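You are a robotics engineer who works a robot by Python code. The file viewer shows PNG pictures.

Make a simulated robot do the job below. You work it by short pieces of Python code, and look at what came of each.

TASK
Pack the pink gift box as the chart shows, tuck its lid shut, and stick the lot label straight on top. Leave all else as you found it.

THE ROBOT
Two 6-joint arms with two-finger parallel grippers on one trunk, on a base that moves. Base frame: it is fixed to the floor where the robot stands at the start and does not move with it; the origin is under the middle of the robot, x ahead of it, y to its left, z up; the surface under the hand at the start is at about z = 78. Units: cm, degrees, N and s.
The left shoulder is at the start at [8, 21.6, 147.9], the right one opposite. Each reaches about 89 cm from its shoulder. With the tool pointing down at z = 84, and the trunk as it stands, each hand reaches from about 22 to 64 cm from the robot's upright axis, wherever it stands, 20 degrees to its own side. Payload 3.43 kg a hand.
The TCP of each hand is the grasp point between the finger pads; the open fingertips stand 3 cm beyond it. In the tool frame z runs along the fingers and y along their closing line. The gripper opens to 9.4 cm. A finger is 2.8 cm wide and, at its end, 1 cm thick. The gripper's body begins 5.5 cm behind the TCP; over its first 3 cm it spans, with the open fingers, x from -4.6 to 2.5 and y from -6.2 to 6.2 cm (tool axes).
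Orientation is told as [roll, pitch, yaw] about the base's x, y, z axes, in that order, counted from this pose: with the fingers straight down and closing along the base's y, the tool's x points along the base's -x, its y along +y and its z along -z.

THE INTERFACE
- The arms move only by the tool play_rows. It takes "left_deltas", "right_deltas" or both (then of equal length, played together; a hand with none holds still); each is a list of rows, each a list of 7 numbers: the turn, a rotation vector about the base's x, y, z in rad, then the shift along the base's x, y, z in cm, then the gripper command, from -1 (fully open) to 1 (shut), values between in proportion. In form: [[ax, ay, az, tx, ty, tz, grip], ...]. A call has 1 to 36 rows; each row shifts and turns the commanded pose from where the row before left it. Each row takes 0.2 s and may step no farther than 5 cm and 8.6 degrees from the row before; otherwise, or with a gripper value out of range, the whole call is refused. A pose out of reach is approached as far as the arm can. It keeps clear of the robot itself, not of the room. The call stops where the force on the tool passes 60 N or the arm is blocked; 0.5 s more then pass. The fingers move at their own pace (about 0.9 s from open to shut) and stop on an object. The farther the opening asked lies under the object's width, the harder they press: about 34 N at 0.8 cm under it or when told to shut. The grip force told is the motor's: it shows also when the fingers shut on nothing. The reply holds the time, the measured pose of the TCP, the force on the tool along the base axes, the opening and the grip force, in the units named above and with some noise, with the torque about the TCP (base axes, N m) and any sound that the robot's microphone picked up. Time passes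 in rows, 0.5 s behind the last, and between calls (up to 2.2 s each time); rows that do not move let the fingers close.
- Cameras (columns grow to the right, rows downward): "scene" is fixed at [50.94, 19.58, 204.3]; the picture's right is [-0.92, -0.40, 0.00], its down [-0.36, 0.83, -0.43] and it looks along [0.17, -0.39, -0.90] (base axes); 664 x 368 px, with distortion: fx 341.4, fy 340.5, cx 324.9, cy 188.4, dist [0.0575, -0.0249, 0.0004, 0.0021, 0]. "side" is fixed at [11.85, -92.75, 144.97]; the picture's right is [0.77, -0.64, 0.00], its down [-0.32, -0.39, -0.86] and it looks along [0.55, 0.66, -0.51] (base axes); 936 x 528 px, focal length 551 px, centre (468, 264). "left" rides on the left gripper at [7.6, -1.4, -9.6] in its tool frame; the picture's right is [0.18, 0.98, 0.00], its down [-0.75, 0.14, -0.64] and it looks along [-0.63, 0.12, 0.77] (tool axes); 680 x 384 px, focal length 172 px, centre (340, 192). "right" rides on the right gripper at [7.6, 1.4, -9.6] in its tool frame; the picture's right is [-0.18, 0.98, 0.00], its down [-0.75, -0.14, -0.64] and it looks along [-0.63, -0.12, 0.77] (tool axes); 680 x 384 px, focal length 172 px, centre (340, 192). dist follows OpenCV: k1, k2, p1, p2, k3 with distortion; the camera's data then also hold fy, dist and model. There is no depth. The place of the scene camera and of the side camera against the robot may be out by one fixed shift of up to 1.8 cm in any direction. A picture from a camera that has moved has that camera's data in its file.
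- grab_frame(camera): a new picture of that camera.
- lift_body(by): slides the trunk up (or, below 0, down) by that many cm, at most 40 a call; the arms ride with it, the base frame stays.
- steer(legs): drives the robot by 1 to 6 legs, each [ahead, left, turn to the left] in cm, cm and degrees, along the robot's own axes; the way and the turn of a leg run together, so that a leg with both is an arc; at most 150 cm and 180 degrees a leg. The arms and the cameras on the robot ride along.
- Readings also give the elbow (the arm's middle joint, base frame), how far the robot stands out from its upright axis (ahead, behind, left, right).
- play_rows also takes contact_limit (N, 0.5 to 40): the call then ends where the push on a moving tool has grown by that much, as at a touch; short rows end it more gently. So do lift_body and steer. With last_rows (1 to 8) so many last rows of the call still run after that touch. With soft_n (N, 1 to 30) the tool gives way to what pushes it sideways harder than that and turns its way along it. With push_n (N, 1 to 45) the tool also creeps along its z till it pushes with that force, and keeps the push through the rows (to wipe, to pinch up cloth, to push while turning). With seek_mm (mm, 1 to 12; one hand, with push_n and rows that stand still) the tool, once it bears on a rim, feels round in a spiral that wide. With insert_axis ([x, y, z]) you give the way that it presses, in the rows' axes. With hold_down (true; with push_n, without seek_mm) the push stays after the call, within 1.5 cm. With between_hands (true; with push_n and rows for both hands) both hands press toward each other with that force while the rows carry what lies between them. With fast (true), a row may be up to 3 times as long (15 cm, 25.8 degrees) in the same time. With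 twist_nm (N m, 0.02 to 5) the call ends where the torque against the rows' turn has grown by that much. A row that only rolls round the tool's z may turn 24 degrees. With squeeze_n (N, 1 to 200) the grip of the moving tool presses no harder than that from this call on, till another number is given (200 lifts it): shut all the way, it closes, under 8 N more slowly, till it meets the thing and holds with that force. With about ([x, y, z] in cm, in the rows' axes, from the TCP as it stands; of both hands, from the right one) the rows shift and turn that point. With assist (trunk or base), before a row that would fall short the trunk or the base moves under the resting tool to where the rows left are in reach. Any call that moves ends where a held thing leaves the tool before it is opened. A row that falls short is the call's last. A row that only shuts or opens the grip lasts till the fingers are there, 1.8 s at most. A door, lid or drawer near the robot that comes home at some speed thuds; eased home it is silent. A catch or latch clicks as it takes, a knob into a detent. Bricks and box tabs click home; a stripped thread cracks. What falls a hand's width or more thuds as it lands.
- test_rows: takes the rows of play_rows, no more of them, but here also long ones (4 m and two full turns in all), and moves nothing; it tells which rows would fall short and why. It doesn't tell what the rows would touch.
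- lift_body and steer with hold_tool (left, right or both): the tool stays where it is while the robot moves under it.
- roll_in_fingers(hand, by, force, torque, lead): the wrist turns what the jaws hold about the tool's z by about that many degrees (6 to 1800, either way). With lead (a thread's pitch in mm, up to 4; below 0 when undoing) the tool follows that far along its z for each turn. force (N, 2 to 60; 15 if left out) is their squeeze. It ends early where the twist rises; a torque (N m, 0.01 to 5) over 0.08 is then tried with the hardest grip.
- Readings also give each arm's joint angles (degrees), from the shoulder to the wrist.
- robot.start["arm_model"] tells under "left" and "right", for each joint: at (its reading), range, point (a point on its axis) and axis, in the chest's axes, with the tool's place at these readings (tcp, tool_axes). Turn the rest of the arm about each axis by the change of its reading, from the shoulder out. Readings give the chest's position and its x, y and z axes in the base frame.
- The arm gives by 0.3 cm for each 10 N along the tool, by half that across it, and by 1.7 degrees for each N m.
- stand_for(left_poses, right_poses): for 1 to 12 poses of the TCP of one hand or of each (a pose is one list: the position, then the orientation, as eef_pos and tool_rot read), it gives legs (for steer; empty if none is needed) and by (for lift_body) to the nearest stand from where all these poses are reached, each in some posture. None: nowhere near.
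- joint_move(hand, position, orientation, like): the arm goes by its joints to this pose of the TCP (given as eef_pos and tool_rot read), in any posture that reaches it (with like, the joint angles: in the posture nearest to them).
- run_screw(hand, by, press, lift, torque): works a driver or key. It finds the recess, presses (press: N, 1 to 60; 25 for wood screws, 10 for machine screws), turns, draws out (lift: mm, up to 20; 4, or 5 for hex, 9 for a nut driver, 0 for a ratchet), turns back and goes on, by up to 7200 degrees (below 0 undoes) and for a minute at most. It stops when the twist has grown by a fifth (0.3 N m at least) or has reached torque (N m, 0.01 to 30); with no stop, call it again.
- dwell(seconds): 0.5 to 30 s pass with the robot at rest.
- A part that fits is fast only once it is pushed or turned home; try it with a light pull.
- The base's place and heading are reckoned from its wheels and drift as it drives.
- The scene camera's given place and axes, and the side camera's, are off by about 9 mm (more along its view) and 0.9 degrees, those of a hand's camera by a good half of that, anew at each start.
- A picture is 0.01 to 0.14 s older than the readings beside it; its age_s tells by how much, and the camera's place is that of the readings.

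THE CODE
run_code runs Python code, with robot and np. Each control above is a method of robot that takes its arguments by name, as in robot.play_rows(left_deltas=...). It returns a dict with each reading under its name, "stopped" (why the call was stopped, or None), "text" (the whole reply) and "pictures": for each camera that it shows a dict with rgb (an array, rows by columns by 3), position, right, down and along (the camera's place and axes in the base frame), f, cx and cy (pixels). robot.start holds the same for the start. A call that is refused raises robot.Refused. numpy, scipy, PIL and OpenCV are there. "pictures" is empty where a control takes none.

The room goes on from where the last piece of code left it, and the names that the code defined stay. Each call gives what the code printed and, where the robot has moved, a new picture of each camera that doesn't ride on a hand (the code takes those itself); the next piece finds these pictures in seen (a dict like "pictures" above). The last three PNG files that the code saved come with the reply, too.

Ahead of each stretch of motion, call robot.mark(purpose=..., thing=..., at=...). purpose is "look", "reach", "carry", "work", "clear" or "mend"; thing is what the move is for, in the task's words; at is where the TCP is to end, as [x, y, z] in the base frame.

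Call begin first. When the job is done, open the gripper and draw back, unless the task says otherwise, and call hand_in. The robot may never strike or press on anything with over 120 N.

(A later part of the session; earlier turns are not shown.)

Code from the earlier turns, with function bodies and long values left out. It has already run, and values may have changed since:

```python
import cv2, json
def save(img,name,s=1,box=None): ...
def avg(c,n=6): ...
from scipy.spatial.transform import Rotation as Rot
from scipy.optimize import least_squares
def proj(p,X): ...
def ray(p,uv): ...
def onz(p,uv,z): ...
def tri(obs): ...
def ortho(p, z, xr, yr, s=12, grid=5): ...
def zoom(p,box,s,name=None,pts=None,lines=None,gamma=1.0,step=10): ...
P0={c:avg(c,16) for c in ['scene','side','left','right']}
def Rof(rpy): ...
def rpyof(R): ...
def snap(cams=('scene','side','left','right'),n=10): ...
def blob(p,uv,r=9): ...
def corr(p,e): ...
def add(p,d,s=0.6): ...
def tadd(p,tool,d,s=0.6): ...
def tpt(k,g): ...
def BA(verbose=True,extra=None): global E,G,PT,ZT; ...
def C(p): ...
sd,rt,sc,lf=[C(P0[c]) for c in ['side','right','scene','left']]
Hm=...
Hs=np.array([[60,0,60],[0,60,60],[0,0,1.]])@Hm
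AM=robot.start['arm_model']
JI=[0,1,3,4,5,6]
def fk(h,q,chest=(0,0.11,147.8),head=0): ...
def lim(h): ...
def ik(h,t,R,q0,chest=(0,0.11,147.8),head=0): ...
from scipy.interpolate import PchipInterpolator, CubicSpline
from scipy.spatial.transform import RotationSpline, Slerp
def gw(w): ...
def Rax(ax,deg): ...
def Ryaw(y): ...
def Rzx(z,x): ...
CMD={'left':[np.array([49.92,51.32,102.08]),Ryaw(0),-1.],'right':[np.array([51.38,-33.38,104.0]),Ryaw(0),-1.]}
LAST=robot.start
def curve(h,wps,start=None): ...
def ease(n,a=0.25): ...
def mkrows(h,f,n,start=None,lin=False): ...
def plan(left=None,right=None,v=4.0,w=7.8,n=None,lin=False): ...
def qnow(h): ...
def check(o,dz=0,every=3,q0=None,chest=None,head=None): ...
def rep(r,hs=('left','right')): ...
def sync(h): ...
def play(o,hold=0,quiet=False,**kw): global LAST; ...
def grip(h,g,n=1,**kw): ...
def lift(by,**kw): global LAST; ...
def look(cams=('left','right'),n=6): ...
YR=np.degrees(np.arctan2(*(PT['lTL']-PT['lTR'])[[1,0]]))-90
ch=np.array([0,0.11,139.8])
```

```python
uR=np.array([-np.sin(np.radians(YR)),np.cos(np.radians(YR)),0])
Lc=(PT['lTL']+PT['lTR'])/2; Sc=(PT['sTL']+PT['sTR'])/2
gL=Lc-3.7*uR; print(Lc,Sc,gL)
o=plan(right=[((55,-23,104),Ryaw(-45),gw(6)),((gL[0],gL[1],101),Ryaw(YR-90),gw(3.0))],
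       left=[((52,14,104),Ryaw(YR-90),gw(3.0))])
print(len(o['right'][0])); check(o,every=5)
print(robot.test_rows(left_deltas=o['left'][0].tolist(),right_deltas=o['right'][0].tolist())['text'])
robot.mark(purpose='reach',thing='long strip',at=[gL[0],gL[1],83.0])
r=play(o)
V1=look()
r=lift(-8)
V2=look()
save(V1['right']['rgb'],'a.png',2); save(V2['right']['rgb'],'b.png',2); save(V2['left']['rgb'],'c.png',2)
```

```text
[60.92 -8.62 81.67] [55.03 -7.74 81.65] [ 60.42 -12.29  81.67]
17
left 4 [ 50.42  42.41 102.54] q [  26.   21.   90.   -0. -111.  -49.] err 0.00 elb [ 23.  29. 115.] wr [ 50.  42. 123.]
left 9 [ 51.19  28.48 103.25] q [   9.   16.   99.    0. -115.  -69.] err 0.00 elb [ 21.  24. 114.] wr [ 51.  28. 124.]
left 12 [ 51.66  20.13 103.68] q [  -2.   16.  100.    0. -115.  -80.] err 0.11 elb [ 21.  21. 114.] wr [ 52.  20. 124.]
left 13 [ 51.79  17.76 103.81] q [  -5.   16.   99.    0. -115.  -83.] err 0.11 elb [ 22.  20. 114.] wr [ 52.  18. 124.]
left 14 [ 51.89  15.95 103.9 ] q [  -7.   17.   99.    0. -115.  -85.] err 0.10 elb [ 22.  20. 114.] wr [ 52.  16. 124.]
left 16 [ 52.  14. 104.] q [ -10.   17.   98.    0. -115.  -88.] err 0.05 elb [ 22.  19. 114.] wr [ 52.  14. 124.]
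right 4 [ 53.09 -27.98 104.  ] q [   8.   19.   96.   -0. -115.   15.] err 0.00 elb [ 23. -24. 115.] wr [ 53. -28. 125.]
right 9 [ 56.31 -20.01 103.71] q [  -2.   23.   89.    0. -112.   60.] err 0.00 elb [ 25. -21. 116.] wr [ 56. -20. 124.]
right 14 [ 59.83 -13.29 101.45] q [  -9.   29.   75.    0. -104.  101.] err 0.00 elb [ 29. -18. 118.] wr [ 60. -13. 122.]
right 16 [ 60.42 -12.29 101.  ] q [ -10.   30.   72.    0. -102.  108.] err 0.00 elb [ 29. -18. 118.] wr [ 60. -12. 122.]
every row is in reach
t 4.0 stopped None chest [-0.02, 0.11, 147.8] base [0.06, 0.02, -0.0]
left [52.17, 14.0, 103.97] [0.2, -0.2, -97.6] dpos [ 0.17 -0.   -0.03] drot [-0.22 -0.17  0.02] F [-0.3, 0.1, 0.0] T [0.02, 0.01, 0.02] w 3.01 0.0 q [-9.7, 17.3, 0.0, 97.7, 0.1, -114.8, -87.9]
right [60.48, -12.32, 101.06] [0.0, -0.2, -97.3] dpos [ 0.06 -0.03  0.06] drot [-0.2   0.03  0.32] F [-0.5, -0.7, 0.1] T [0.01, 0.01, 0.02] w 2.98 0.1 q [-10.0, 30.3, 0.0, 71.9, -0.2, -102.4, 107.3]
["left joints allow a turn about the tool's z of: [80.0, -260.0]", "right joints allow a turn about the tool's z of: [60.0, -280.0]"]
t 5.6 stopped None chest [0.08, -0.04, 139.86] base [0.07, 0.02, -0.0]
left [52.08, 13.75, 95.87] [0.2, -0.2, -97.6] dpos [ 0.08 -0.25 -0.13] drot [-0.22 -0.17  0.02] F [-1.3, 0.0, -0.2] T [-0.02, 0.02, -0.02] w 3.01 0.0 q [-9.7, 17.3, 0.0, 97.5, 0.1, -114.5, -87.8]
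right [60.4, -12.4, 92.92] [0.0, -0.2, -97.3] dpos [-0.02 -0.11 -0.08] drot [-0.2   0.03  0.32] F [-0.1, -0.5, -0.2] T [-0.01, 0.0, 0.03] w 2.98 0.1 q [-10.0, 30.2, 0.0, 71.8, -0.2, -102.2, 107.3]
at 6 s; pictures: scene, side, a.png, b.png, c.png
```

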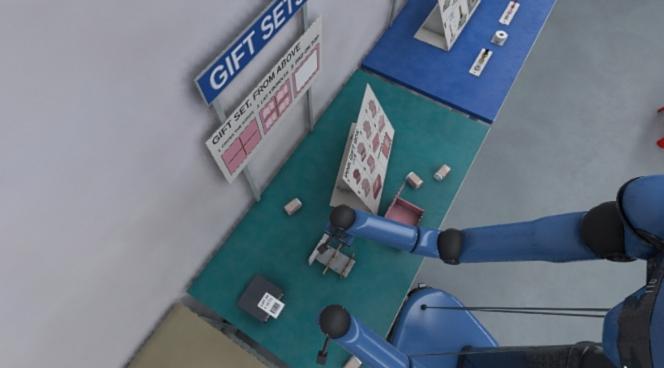

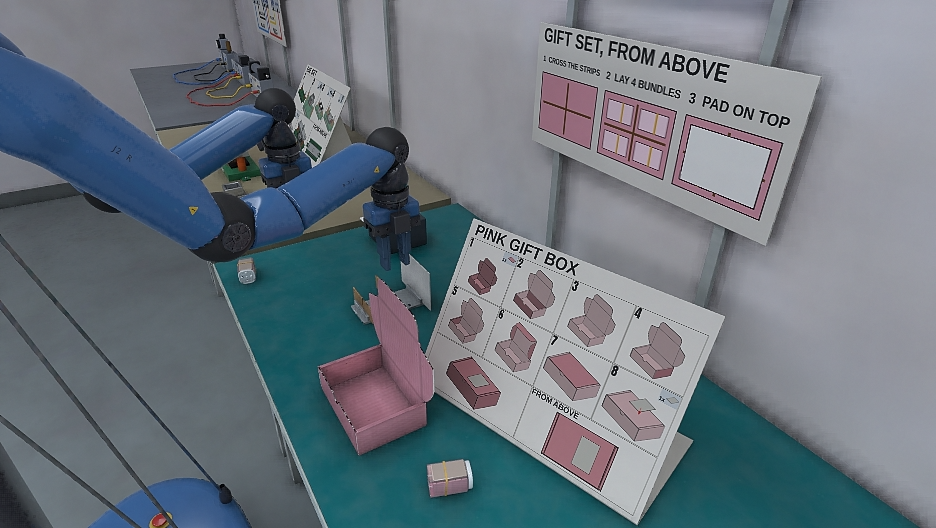

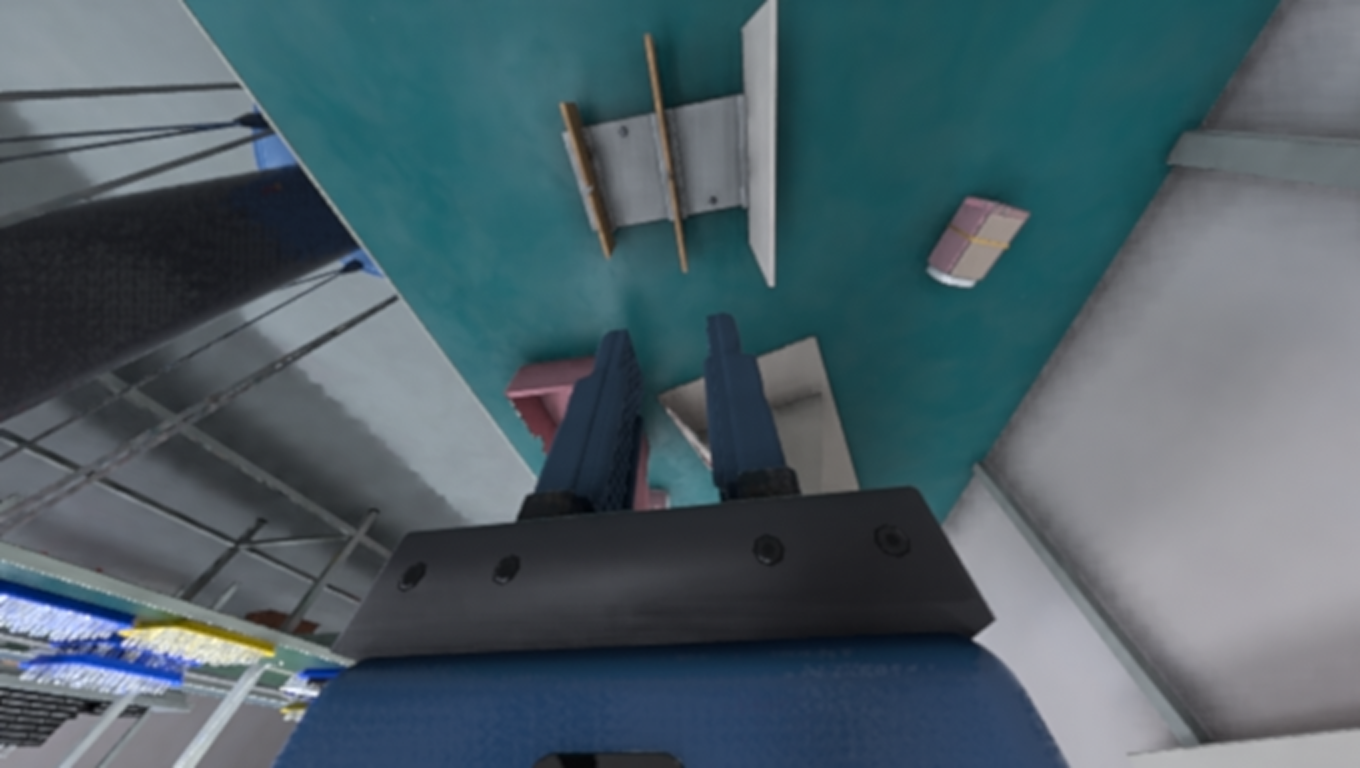

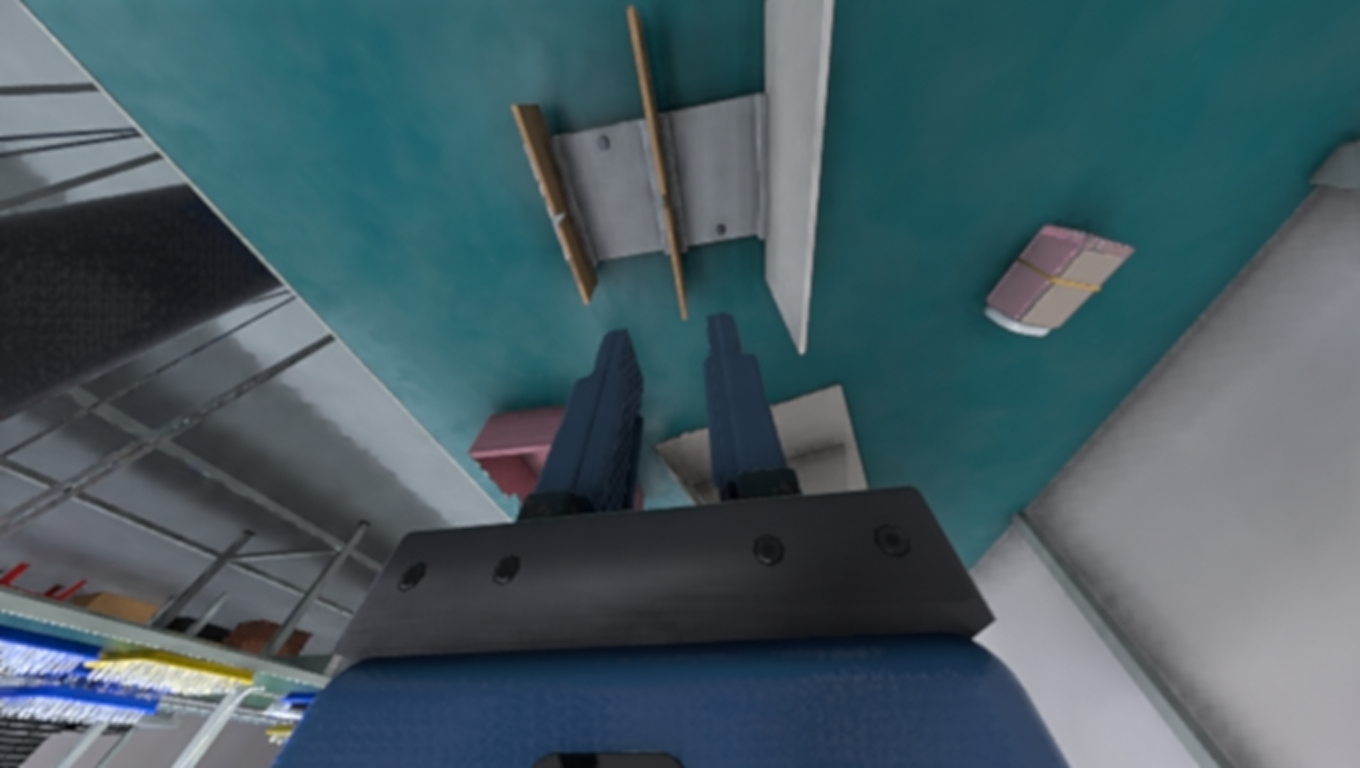

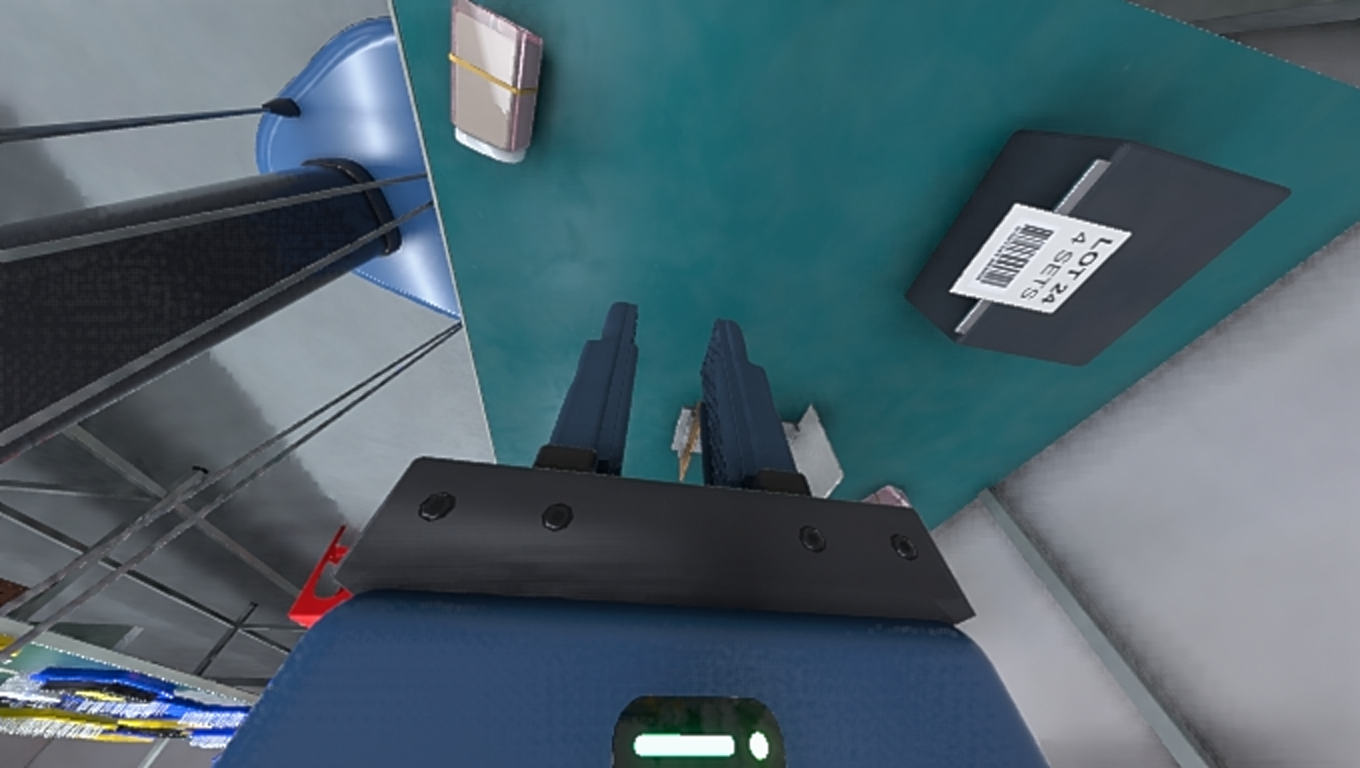

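```python
zoom(V2['right'],(245,0,425,185),7,'a.png',gamma=0.8,pts=[])
zoom(V1['right'],(270,0,400,150),8,'b.png',gamma=0.8)
zoom(V2['left'],(440,55,660,195),6,'c.png',gamma=0.7)
for n in ['scr1','scr2','sTL','sTR','lTL','lTR','sSlot','lSlot','padTR','padBR','bFLt']:
    print(n,proj(C(V2['right']),PT[n]),proj(C(V1['right']),PT[n]))
for n in ['labFL','labFR','labRL','labRR','dFLb','dFRb','dRLt','dRRt','dFLt']:
    print(n,proj(C(V2['left']),PT[n]),proj(C(V1['left']),PT[n]))
```

```text
scr1 [300.52  71.26] [309.96  65.37]
scr2 [359.01 114.25] [354.74  99.52]
sTL [254.1   52.28] [278.16  50.88]
sTR [292.51 150.79] [302.81 128.13]
lTL [311.73   2.52] [320.26  16.37]
lTR [341.21 159.59] [340.88 135.58]
sSlot [276.66 109.4 ] [292.13  94.08]
lSlot [330.01 100.25] [332.39  86.76]
padTR [399.35 176.79] [383.72 142.82]
padBR [382.19 139.16] [373.57 120.44]
bFLt [231.65 226.49] [250.14 196.01]
labFL [505.04 101.29] [461.96  87.08]
labFR [471.11 147.01] [440.8  124.24]
labRL [566.03 116.71] [509.42  99.03]
labRR [524.04 158.24] [483.21 133.63]
dFLb [505.91  64.87] [468.63  60.49]
dFRb [450.81 149.39] [431.05 131.37]
dRLt [643.22  96.3 ] [564.89  83.04]
dRRt [538.63 184.34] [499.27 157.11]
dFLt [561.58  72.55] [500.26  65.09]
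at 6 s; pictures: a.png, b.png, c.png
```

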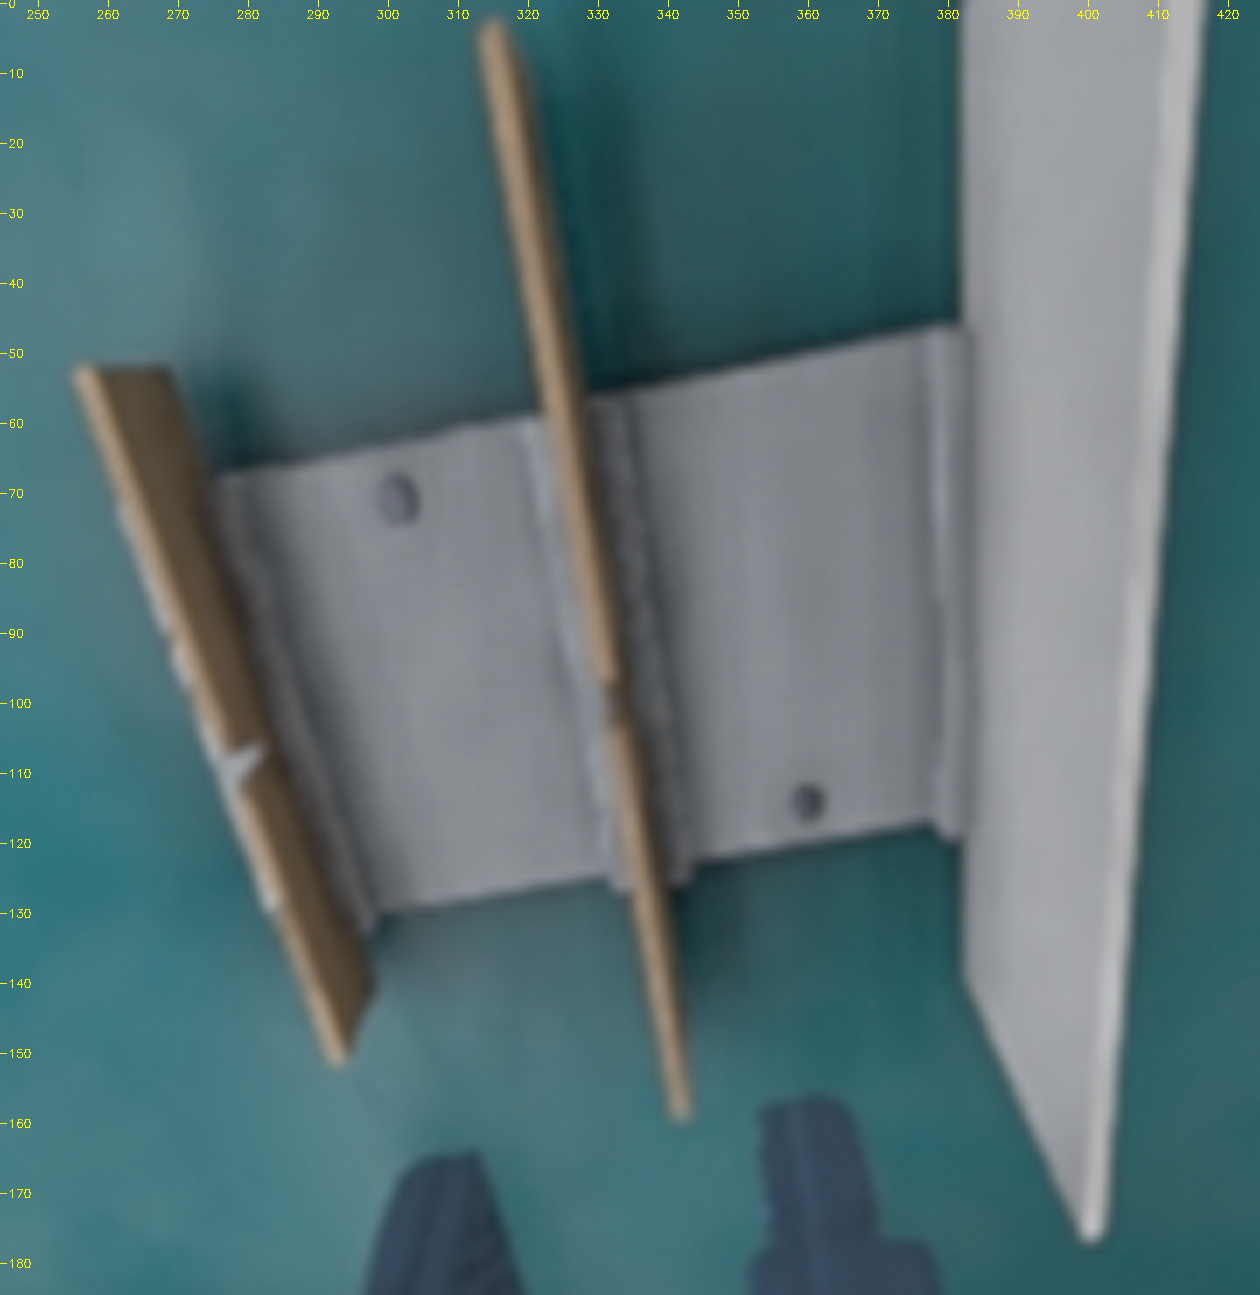

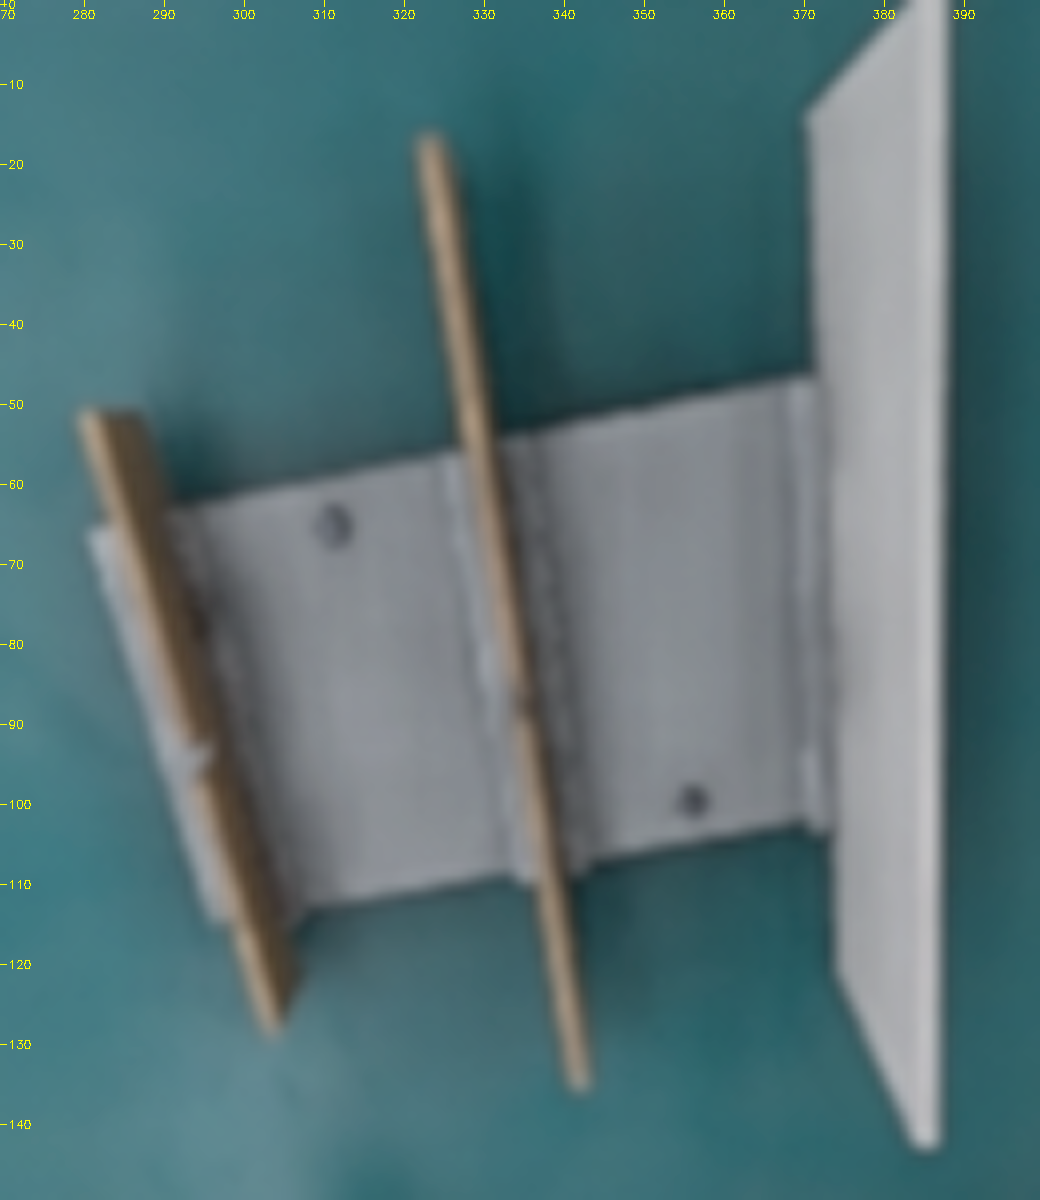

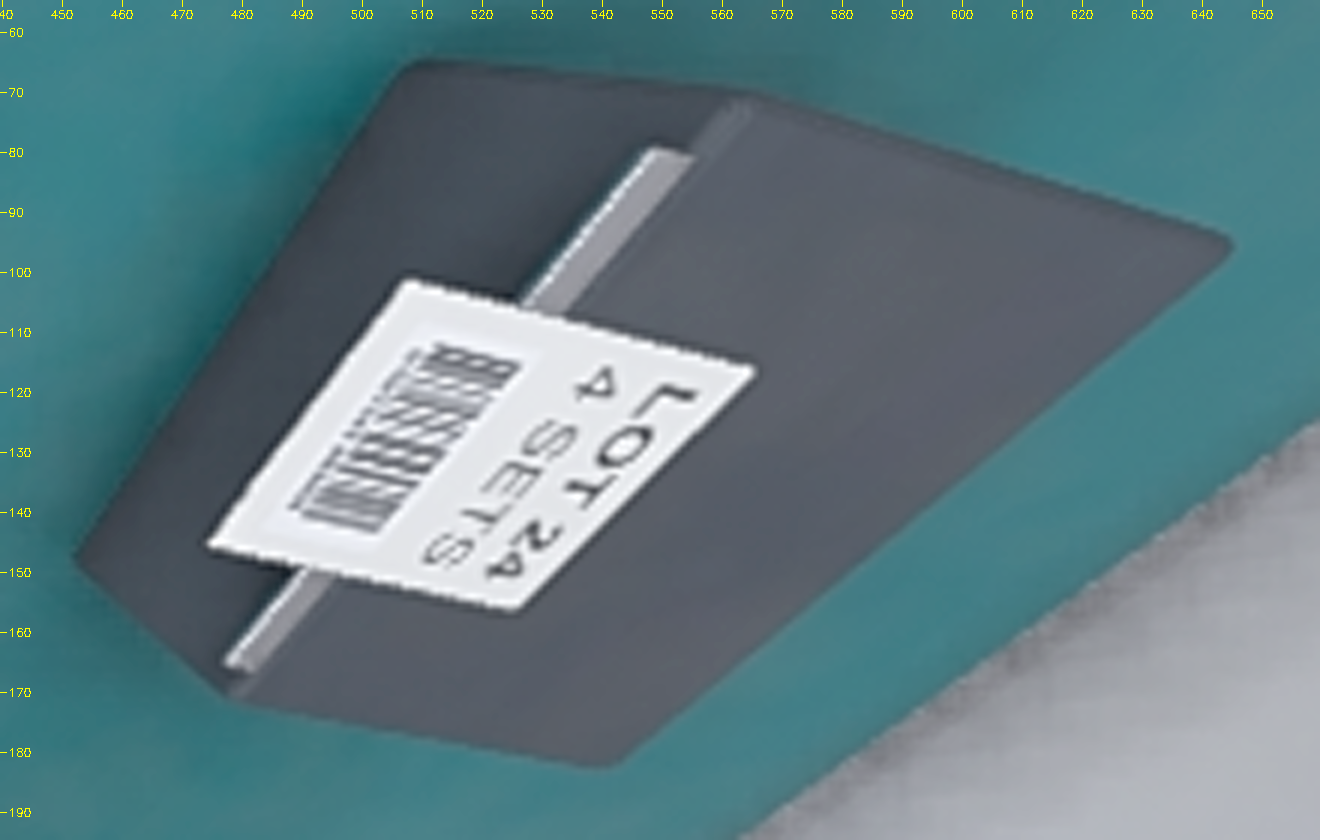

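```python
add(V2['right'],dict(scr1=(301.3,71),scr2=(360,114.3),sTL=(256.5,51.8),sTR=(293,151.6),lTL=(314.7,2.6),lTR=(342,159.7),sSlot=(277.6,109.6),lSlot=(332.3,100.6),padTR=(400.4,177),padBR=(382.3,139.5)),0.6)
add(V1['right'],dict(scr1=(311.3,65.2),scr2=(356.1,99.7),sTL=(280.3,50.6),sTR=(303.6,129),lTL=(323,16),lTR=(342,136),sSlot=(293.8,94.8),lSlot=(334.6,87),padTR=(385.3,143.3),padBR=(374,121),padBL=(370.2,14),rkFL=(280.5,66.3)),0.6)
add(V2['left'],dict(labFL=(507.6,101),labFR=(474,145.6),labRL=(566,116),labRR=(525.8,156.6),dFLb=(508,64.3),dFRb=(451.7,148),dRLt=(646,94.5),dRRt=(541,183),dFLt=(564,71),dFRt=(478.5,171)),0.7)
def extra(X,zt,g,e):
    r=[]
    for a,b in [('sTL','sTR'),('lTL','lTR'),('sTL','lTL'),('labFL','labRR'),('labFR','labRL'),('labFL','labFR'),('padTL','padTR'),('bFLt','bFRt'),('bRLt','bRRt'),('bFLt','bRLt'),('scr1','scr2')]: r.append((X[a][2]-X[b][2])/0.05)
    return r
BA(extra=extra)
S2=look(('side','scene'))
zoom(S2['side'],(350,170,440,320),7,'a.png',gamma=0.6)
zoom(V2['right'],(480,100,580,180),10,'b.png',gamma=0.8,step=5)
zoom(V2['left'],(210,0,290,90),10,'c.png',gamma=0.8,step=5)
```

```text
rms 0.5500319413568155 ZT 77.85118655208483 G [ 2.3  -6.2   2.12  3.86  1.3 ]
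scene [-0.43  0.01 -1.29 -0.17 -0.09  0.31]
side [-0.45 -1.06 -0.21 -0.66  0.48 -0.18]
left [ 0.38 -0.48  0.47 -0.24  0.32  0.28]
right [ 0.44 -0.65  0.65  0.24 -0.12 -0.44]
[(('left', 'f--'), -2.1), (('right', 'prior'), -2.2), (('right', 'prior'), 2.2)]
bFLt [ 38.12 -22.04  82.89]
bFRb [ 35.77 -38.55  77.85]
bFRt [ 35.81 -38.82  82.9 ]
bRLt [ 49.46 -23.56  82.89]
bRRb [ 47.26 -40.29  77.85]
bRRt [ 47.04 -40.47  82.91]
dFLb [73.92 21.27 77.89]
dFLt [73.99 21.18 85.02]
dFRb [72.34  9.57 77.8 ]
dFRt [72.37  9.59 84.92]
dRLt [84.51 19.73 84.96]
dRRt [82.82  8.01 85.02]
flapL [ 50.01 -20.51  91.9 ]
flapR [ 46.68 -43.33  92.08]
iRLb [ 49.41 -24.01  77.88]
lBL [61.96 -1.48 78.43]
lSlot [61.11 -8.7  81.62]
lTL [62.1  -1.66 81.56]
lTR [ 60.04 -15.76  81.56]
labFL [70.15 18.43 85.2 ]
labFR [69.38 13.35 85.2 ]
labRL [77.64 17.35 85.25]
labRR [76.93 12.26 85.25]
lidL [ 49.5 -24.4  93.4]
lidR [ 47.23 -39.29  94.14]
padBL [67.84 -2.91 78.35]
padBR [ 65.89 -16.12  78.37]
padTL [67.92 -2.87 87.37]
padTR [ 66.02 -16.27  87.37]
rkFL [54.14 -4.2  78.39]
rkFR [ 53.07 -11.22  78.39]
sSlot [55.17 -7.8  81.56]
sTL [55.87 -2.87 81.57]
sTR [ 54.45 -12.76  81.58]
scr1 [58.51 -5.49 78.43]
scr2 [ 63.65 -11.87  78.43]
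at 6 s; pictures: a.png, b.png, c.png
```

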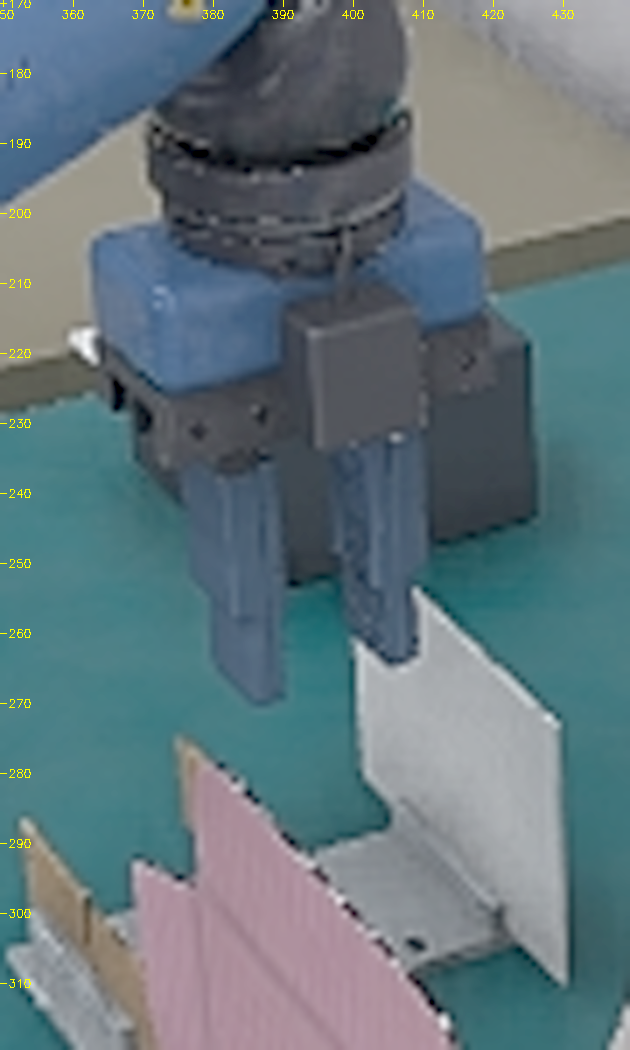

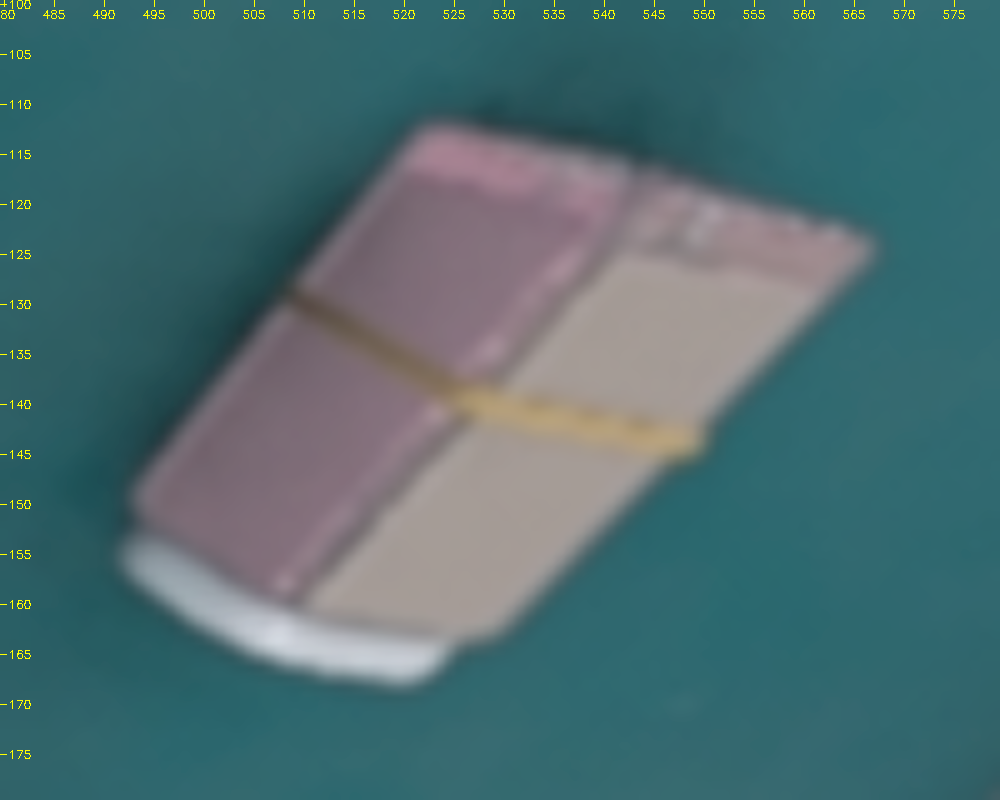

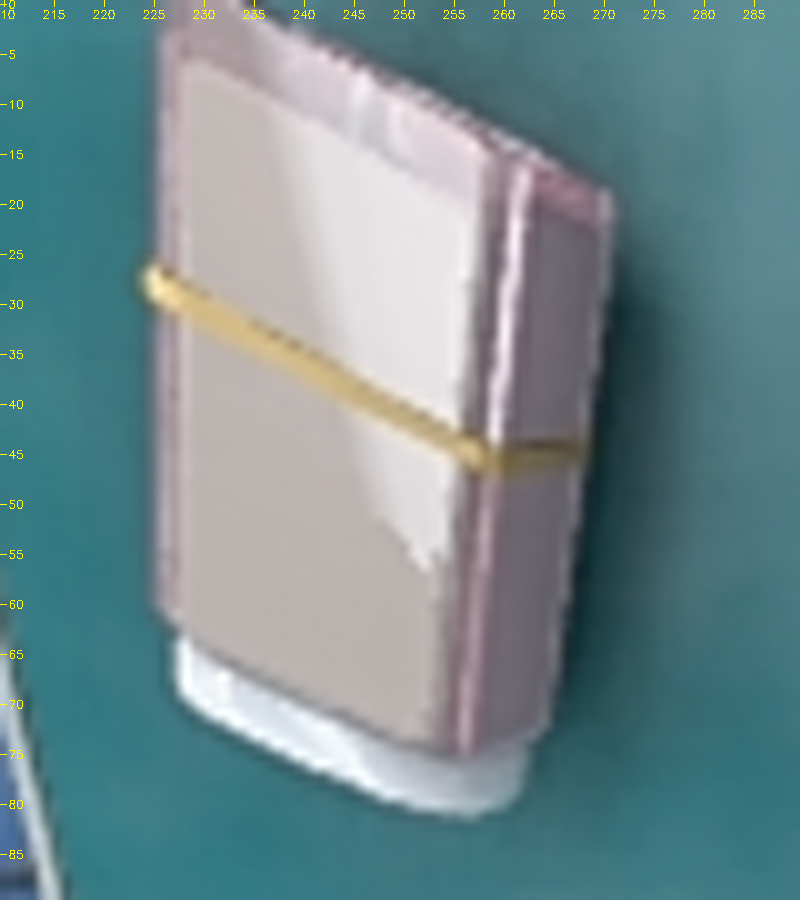

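```python
YR=-8.25
uR=np.array([-np.sin(np.radians(YR)),np.cos(np.radians(YR)),0])
Lc=(PT['lTL']+PT['lTR'])/2; Sc=(PT['sTL']+PT['sTR'])/2
gL=Lc-3.7*uR; gL[2]=82.95; print(gL)
robot.mark(purpose='reach',thing='long strip',at=gL.tolist())
r=play(plan(right=[(gL,Ryaw(YR-90),gw(1.8))],v=2.5))
V3=look(('right',))
p=C(V3['right']); t,R=V3['right']['tool']
zoom(V3['right'],(250,0,420,260),4,'a.png',gamma=0.7)
for n in ['scr1','scr2','sTL','sTR','lTL','lTR','sSlot','lSlot']: print(n,proj(p,PT[n]))
```

```text
[ 60.54 -12.37  82.95]
t 7.5 stopped None chest [0.09, -0.04, 139.86] base [0.06, 0.02, -0.0]
right [60.6, -12.51, 82.96] [0.2, 0.1, -98.4] dpos [ 0.06 -0.14  0.01] drot [ 0.07 -0.21 -0.15] F [-0.1, -0.2, 0.1] T [0.01, -0.02, -0.01] w 2.2 0.0 q [-9.8, 31.6, 0.0, 51.3, 0.0, -82.7, 108.2]
["right joints allow a turn about the tool's z of: [60.0, -280.0]"]
scr1 [271.78  87.59]
scr2 [368.23 148.93]
sTL [171.02  58.59]
sTR [266.69 207.92]
lTL [271.56 -54.5 ]
lTR [341.88 216.52]
sSlot [232.22 153.73]
lSlot [322.13 138.5 ]
at 7 s; pictures: scene, side, a.png
```

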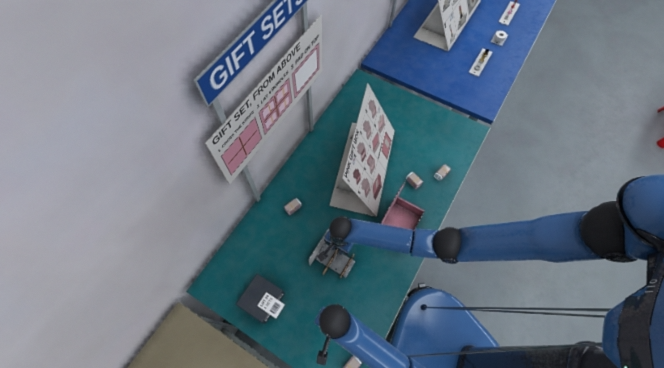

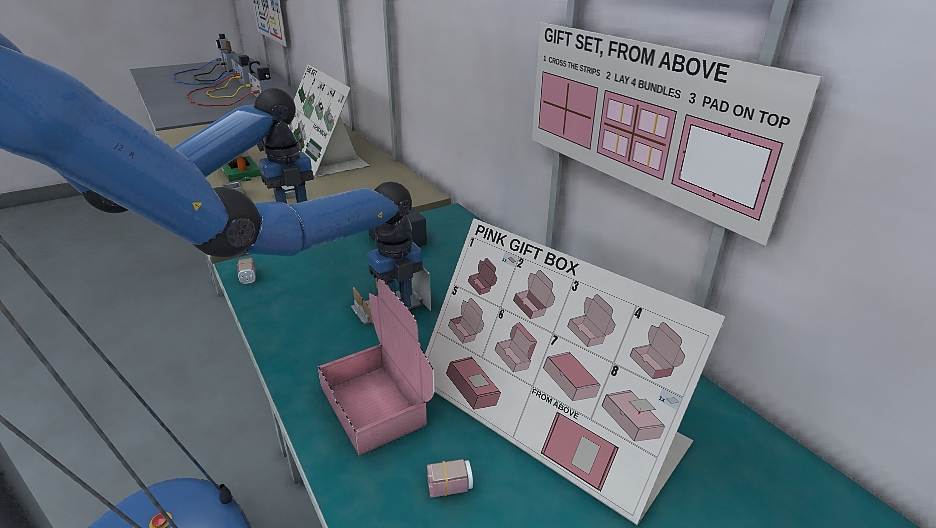

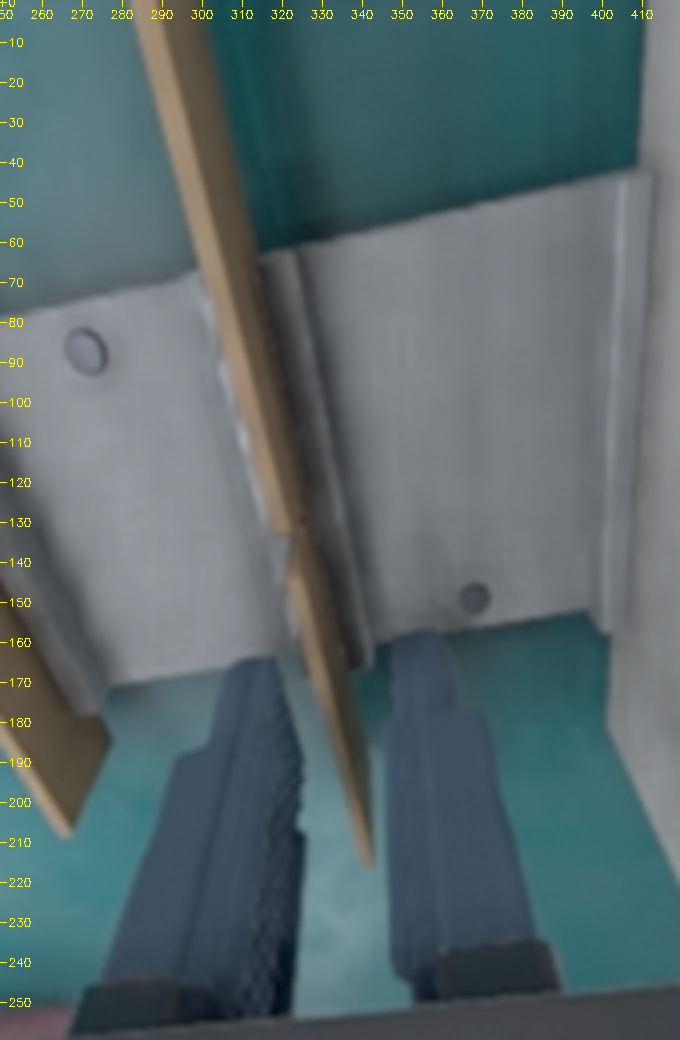

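```python
r=grip('right',1.0)
V4=look(('right',))
from scipy.spatial import cKDTree
def boxpts(lo,hi,d=0.5):
    ax=[np.linspace(a,b,max(2,int(np.ceil((b-a)/d))+1)) for a,b in zip(lo,hi)]
    g=np.stack(np.meshgrid(*ax,indexing='ij'),-1); m=np.zeros(g.shape[:3],bool)
    m[[0,-1]]=1; m[:,[0,-1]]=1; m[:,:,[0,-1]]=1
    return g[m]
def handparts(h,w):
    s=1 if h=='right' else -1; a=w/2
    f=[boxpts((-1.4,a,0.7),(1.4,a+1.0,3.0),0.4),boxpts((-1.6,a,-5.5),(1.6,a+1.55,0.7),0.5)]
    f=np.vstack(f); f=np.vstack([f,f*[1,-1,1]])
    body=np.vstack([boxpts((-2.4,-4.7,-10.5),(2.4,4.7,-5.4)),boxpts((-4.6,-1.8,-9.8),(-2.4,1.8,-5.5)),
        boxpts((6.2,s*1.4-1.5,-12.6),(10.2,s*1.4+1.5,-8.4),0.7),boxpts((3,s*1.0-0.6,-12.8),(8,s*1.0+0.6,-11),0.7)])
    return f,body
def armspheres(pts,T,R):
    sh,el,wr=pts; o=[]
    for x in np.linspace(0,1,12): o.append([*(sh+(el-sh)*x),6.0-1.2*x])
    for x in np.linspace(0,1,14): o.append([*(el+(wr-el)*x),4.8-0.6*x])
    for z in (-18,-16,-14,-12.5): o.append([*(T+R[:,2]*z),3.6])
    return np.array(o)
def quad(a,b,c,d,st=0.6):
    a,b,c,d=map(np.array,(a,b,c,d)); n=int(np.linalg.norm(b-a)/st)+2; m=int(np.linalg.norm(d-a)/st)+2
    u,v=np.meshgrid(np.linspace(0,1,n),np.linspace(0,1,m)); u=u.reshape(-1,1); v=v.reshape(-1,1)
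    return (a*(1-u)+b*u)*(1-v)+(d*(1-u)+c*u)*v
BOXC=np.array([42.62,-31.22,77.9]); BOXY=-8.2
def bx(a,b,z): # a: toward the rear, b: to the left, z above the table
    c,s=np.cos(np.radians(BOXY)),np.sin(np.radians(BOXY)); return BOXC+np.array([a*c-b*s,a*s+b*c,z])
def bdir(a,b,z): return bx(a,b,z)-BOXC
def tobox(X): 
    d=np.array(X)-BOXC; return np.stack([d@bdir(1,0,0),d@bdir(0,1,0),d[...,2]],-1)
for n in ['bFLt','bFRt','bRLt','bRRt','bFRb','bRRb','lidL','lidR','flapL','flapR','iRLb']: print(n,tobox(PT[n]))
def mkobst():
    O={}
    O['chart']=np.vstack([quad((51.7,-31.1,78),(58.7,-72.7,78),(73.5,-70,104.3),(66.5,-28.7,104.3)),quad((51.7,-31.1,78),(70.2,-27.7,78),(66.5,-28.7,100),(66,-28.7,103))])
    O['lid']=np.vstack([quad(bx(5.7,7.6,5),bx(5.7,-7.6,5),bx(5.7,-7.6,20.3),bx(5.7,7.6,20.3),0.4),quad(bx(5.7,11.6,6),bx(5.7,-11.6,6),bx(5.7,-11.6,15.8),bx(5.7,11.6,15.8),0.4)])
    W=[]
    for b in (7.75,8.5,-7.75,-8.5): W.append(quad(bx(-5.7,b,0),bx(5.7,b,0),bx(5.7,b,5),bx(-5.7,b,5),0.3))
    for a in (-5.6,5.6): W.append(quad(bx(a,-8.5,0),bx(a,8.5,0),bx(a,8.5,5),bx(a,-8.5,5),0.3))
    O['walls']=np.vstack(W)
    O['pad']=quad(PT['padBL'],PT['padBR'],PT['padTR'],PT['padTL'])
    O['disp']=np.vstack([quad(PT['dFLt'],PT['dFRt'],PT['dRRt'],PT['dRLt']),quad(PT['dFLt'],PT['dFRt'],PT['dFRb'],PT['dFLb'])])
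    return O
OB=mkobst(); HELD={'left':None,'right':None}
def clear(o,dz=0,q0=None,chest=None,head=None,start=None,skip=(),verbose=True):
    ch=np.array(LAST['chest position'])+[0,0,dz] if chest is None else np.array(chest)
    hd=LAST['robot x, y, heading'][2] if head is None else head
    trees={k:cKDTree(v) for k,v in OB.items() if k not in skip}
    N=len(next(iter(o.values()))[1]); q={h:(qnow(h) if q0 is None else q0[h]) for h in CMD}; best={}
    def upd(k,v,i):
        if k not in best or v<best[k][0]: best[k]=(round(float(v),1),i)
    for i in range(N):
        G_={}
        for h in CMD:
            t,R,g=o[h][1][i] if h in o else (start or CMD)[h]
            q2,e=ik(h,t,R,q[h],ch,hd); upd((h,'-ikerr'),-e,i); upd((h,'-dq'),-np.abs(q2-q[h]).max(),i); q[h]=q2
            L=lim(h); upd((h,'jointmargin'),np.minimum(q2-L[:,0],L[:,1]-q2).min(),i)
            _,_,pts=fk(h,q2,ch,hd); f,b=handparts(h,max(0.3,9.4*(1-g)/2)); parts={'fing':f@R.T+t,'body':b@R.T+t}
            if HELD[h] is not None: parts['held']=HELD[h]@R.T+t
            sp=armspheres(pts,t,R); G_[h]=(parts,sp)
            if h in o:
                for k,tr in trees.items():
                    for pn,X in parts.items(): upd((h,pn,k),tr.query(X,distance_upper_bound=8)[0].min(),i)
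                    upd((h,'arm',k),(tr.query(sp[:,:3])[0]-sp[:,3]).min(),i)
                for pn,X in parts.items(): upd((h,pn,'table'),X[:,2].min()-77.9,i)
                m=sp[:,0]>31+0.135*sp[:,1]-5
                if m.any(): upd((h,'arm','table'),(sp[m,2]-sp[m,3]).min()-77.9,i)
        (pl,sl),(pr,sr)=G_['left'],G_['right']
        for a,X in pl.items():
            tr=cKDTree(X)
            for b,Y in pr.items(): upd(('L'+a,'R'+b),tr.query(Y,distance_upper_bound=8)[0].min(),i)
            upd(('L'+a,'Rarm'),(tr.query(sr[:,:3])[0]-sr[:,3]).min(),i)
        for b,Y in pr.items(): upd(('Larm','R'+b),(cKDTree(Y).query(sl[:,:3])[0]-sl[:,3]).min(),i)
        upd(('Larm','Rarm'),(np.linalg.norm(sl[:,None,:3]-sr[None,:,:3],axis=2)-sl[:,None,3]-sr[None,:,3]).min(),i)
    if verbose: print(N,'rows',{'/'.join(k):v for k,v in best.items() if v[0]<5 and not(k[1]=='-ikerr' and v[0]>-0.1)},{h:q[h].round(0).tolist() for h in o})
    return q
HELD['right']=boxpts((3.7-7.1,-0.2,1.4),(3.7+7.1,0.2,4.5),0.3)
AM_=62
RmR=Rax([1,0,0],AM_)@Ryaw(-90); RmL=Rax([1,0,0],AM_-180)@Ryaw(0)
gS=Sc-3.3*uR; gS[2]=82.95
c0=CMD['right'][0]
o=plan(right=[(c0+[0,0,3.5],CMD['right'][1]),((57,-14,98),Rax([1,0,0],12)@Ryaw(-95)),((51,-20,108),Rax([1,0,0],40)@Ryaw(-91)),((47,-24,111),RmR)],
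       left=[((52.3,11,96),Ryaw(YR-90)),((53.5,-1,95),Ryaw(YR-90)),((gS[0],gS[1],90),Ryaw(YR-90))])
clear(o)
zoom(V4['right'],(250,0,420,260),4,'a.png',gamma=0.7)
```

```text
t 8.1 stopped None chest [0.08, -0.04, 139.86] base [0.06, 0.02, -0.0]
right [60.57, -12.51, 82.99] [0.1, 0.0, -98.4] dpos [ 0.03 -0.14  0.04] drot [-0.01 -0.1  -0.15] F [-1.2, -0.3, -1.0] T [0.03, 0.05, 0.08] w 0.12 33.7 q [-9.8, 31.6, 0.0, 51.4, 0.0, -82.9, 108.1]
["right joints allow a turn about the tool's z of: [60.0, -280.0]"]
bFLt [-5.76  8.44  4.99]
bFRt [-5.66 -8.5   5.  ]
bRLt [5.67 8.55 4.99]
bRRt [ 5.69 -8.52  5.01]
bFRb [-5.74 -8.23 -0.05]
bRRb [ 5.88 -8.32 -0.05]
lidL [ 5.84  7.73 15.5 ]
lidR [ 5.71 -7.33 16.24]
flapL [ 5.79 11.65 14.  ]
flapR [  5.74 -11.41  14.18]
iRLb [ 5.69  8.11 -0.02]
16 rows {'left/-dq': (-5.3, 12), 'left/jointmargin': (0.0, 0), 'right/-ikerr': (-4.6, 12), 'right/-dq': (-10.2, 9), 'right/jointmargin': (0.0, 7), 'right/fing/pad': (4.2, 0), 'right/body/pad': (2.1, 0), 'right/fing/table': (2.7, 0), 'right/held/table': (1.2, 0), 'Lfing/Rheld': (3.2, 7), 'Lbody/Rheld': (0.5, 8), 'Larm/Rheld': (1.0, 9)} {'left': [-35.0, 38.0, 54.0, 0.0, -91.0, -63.0], 'right': [28.0, 13.0, 107.0, 77.0, -115.0, 109.0]}
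at 8 s; pictures: scene, side, a.png
```

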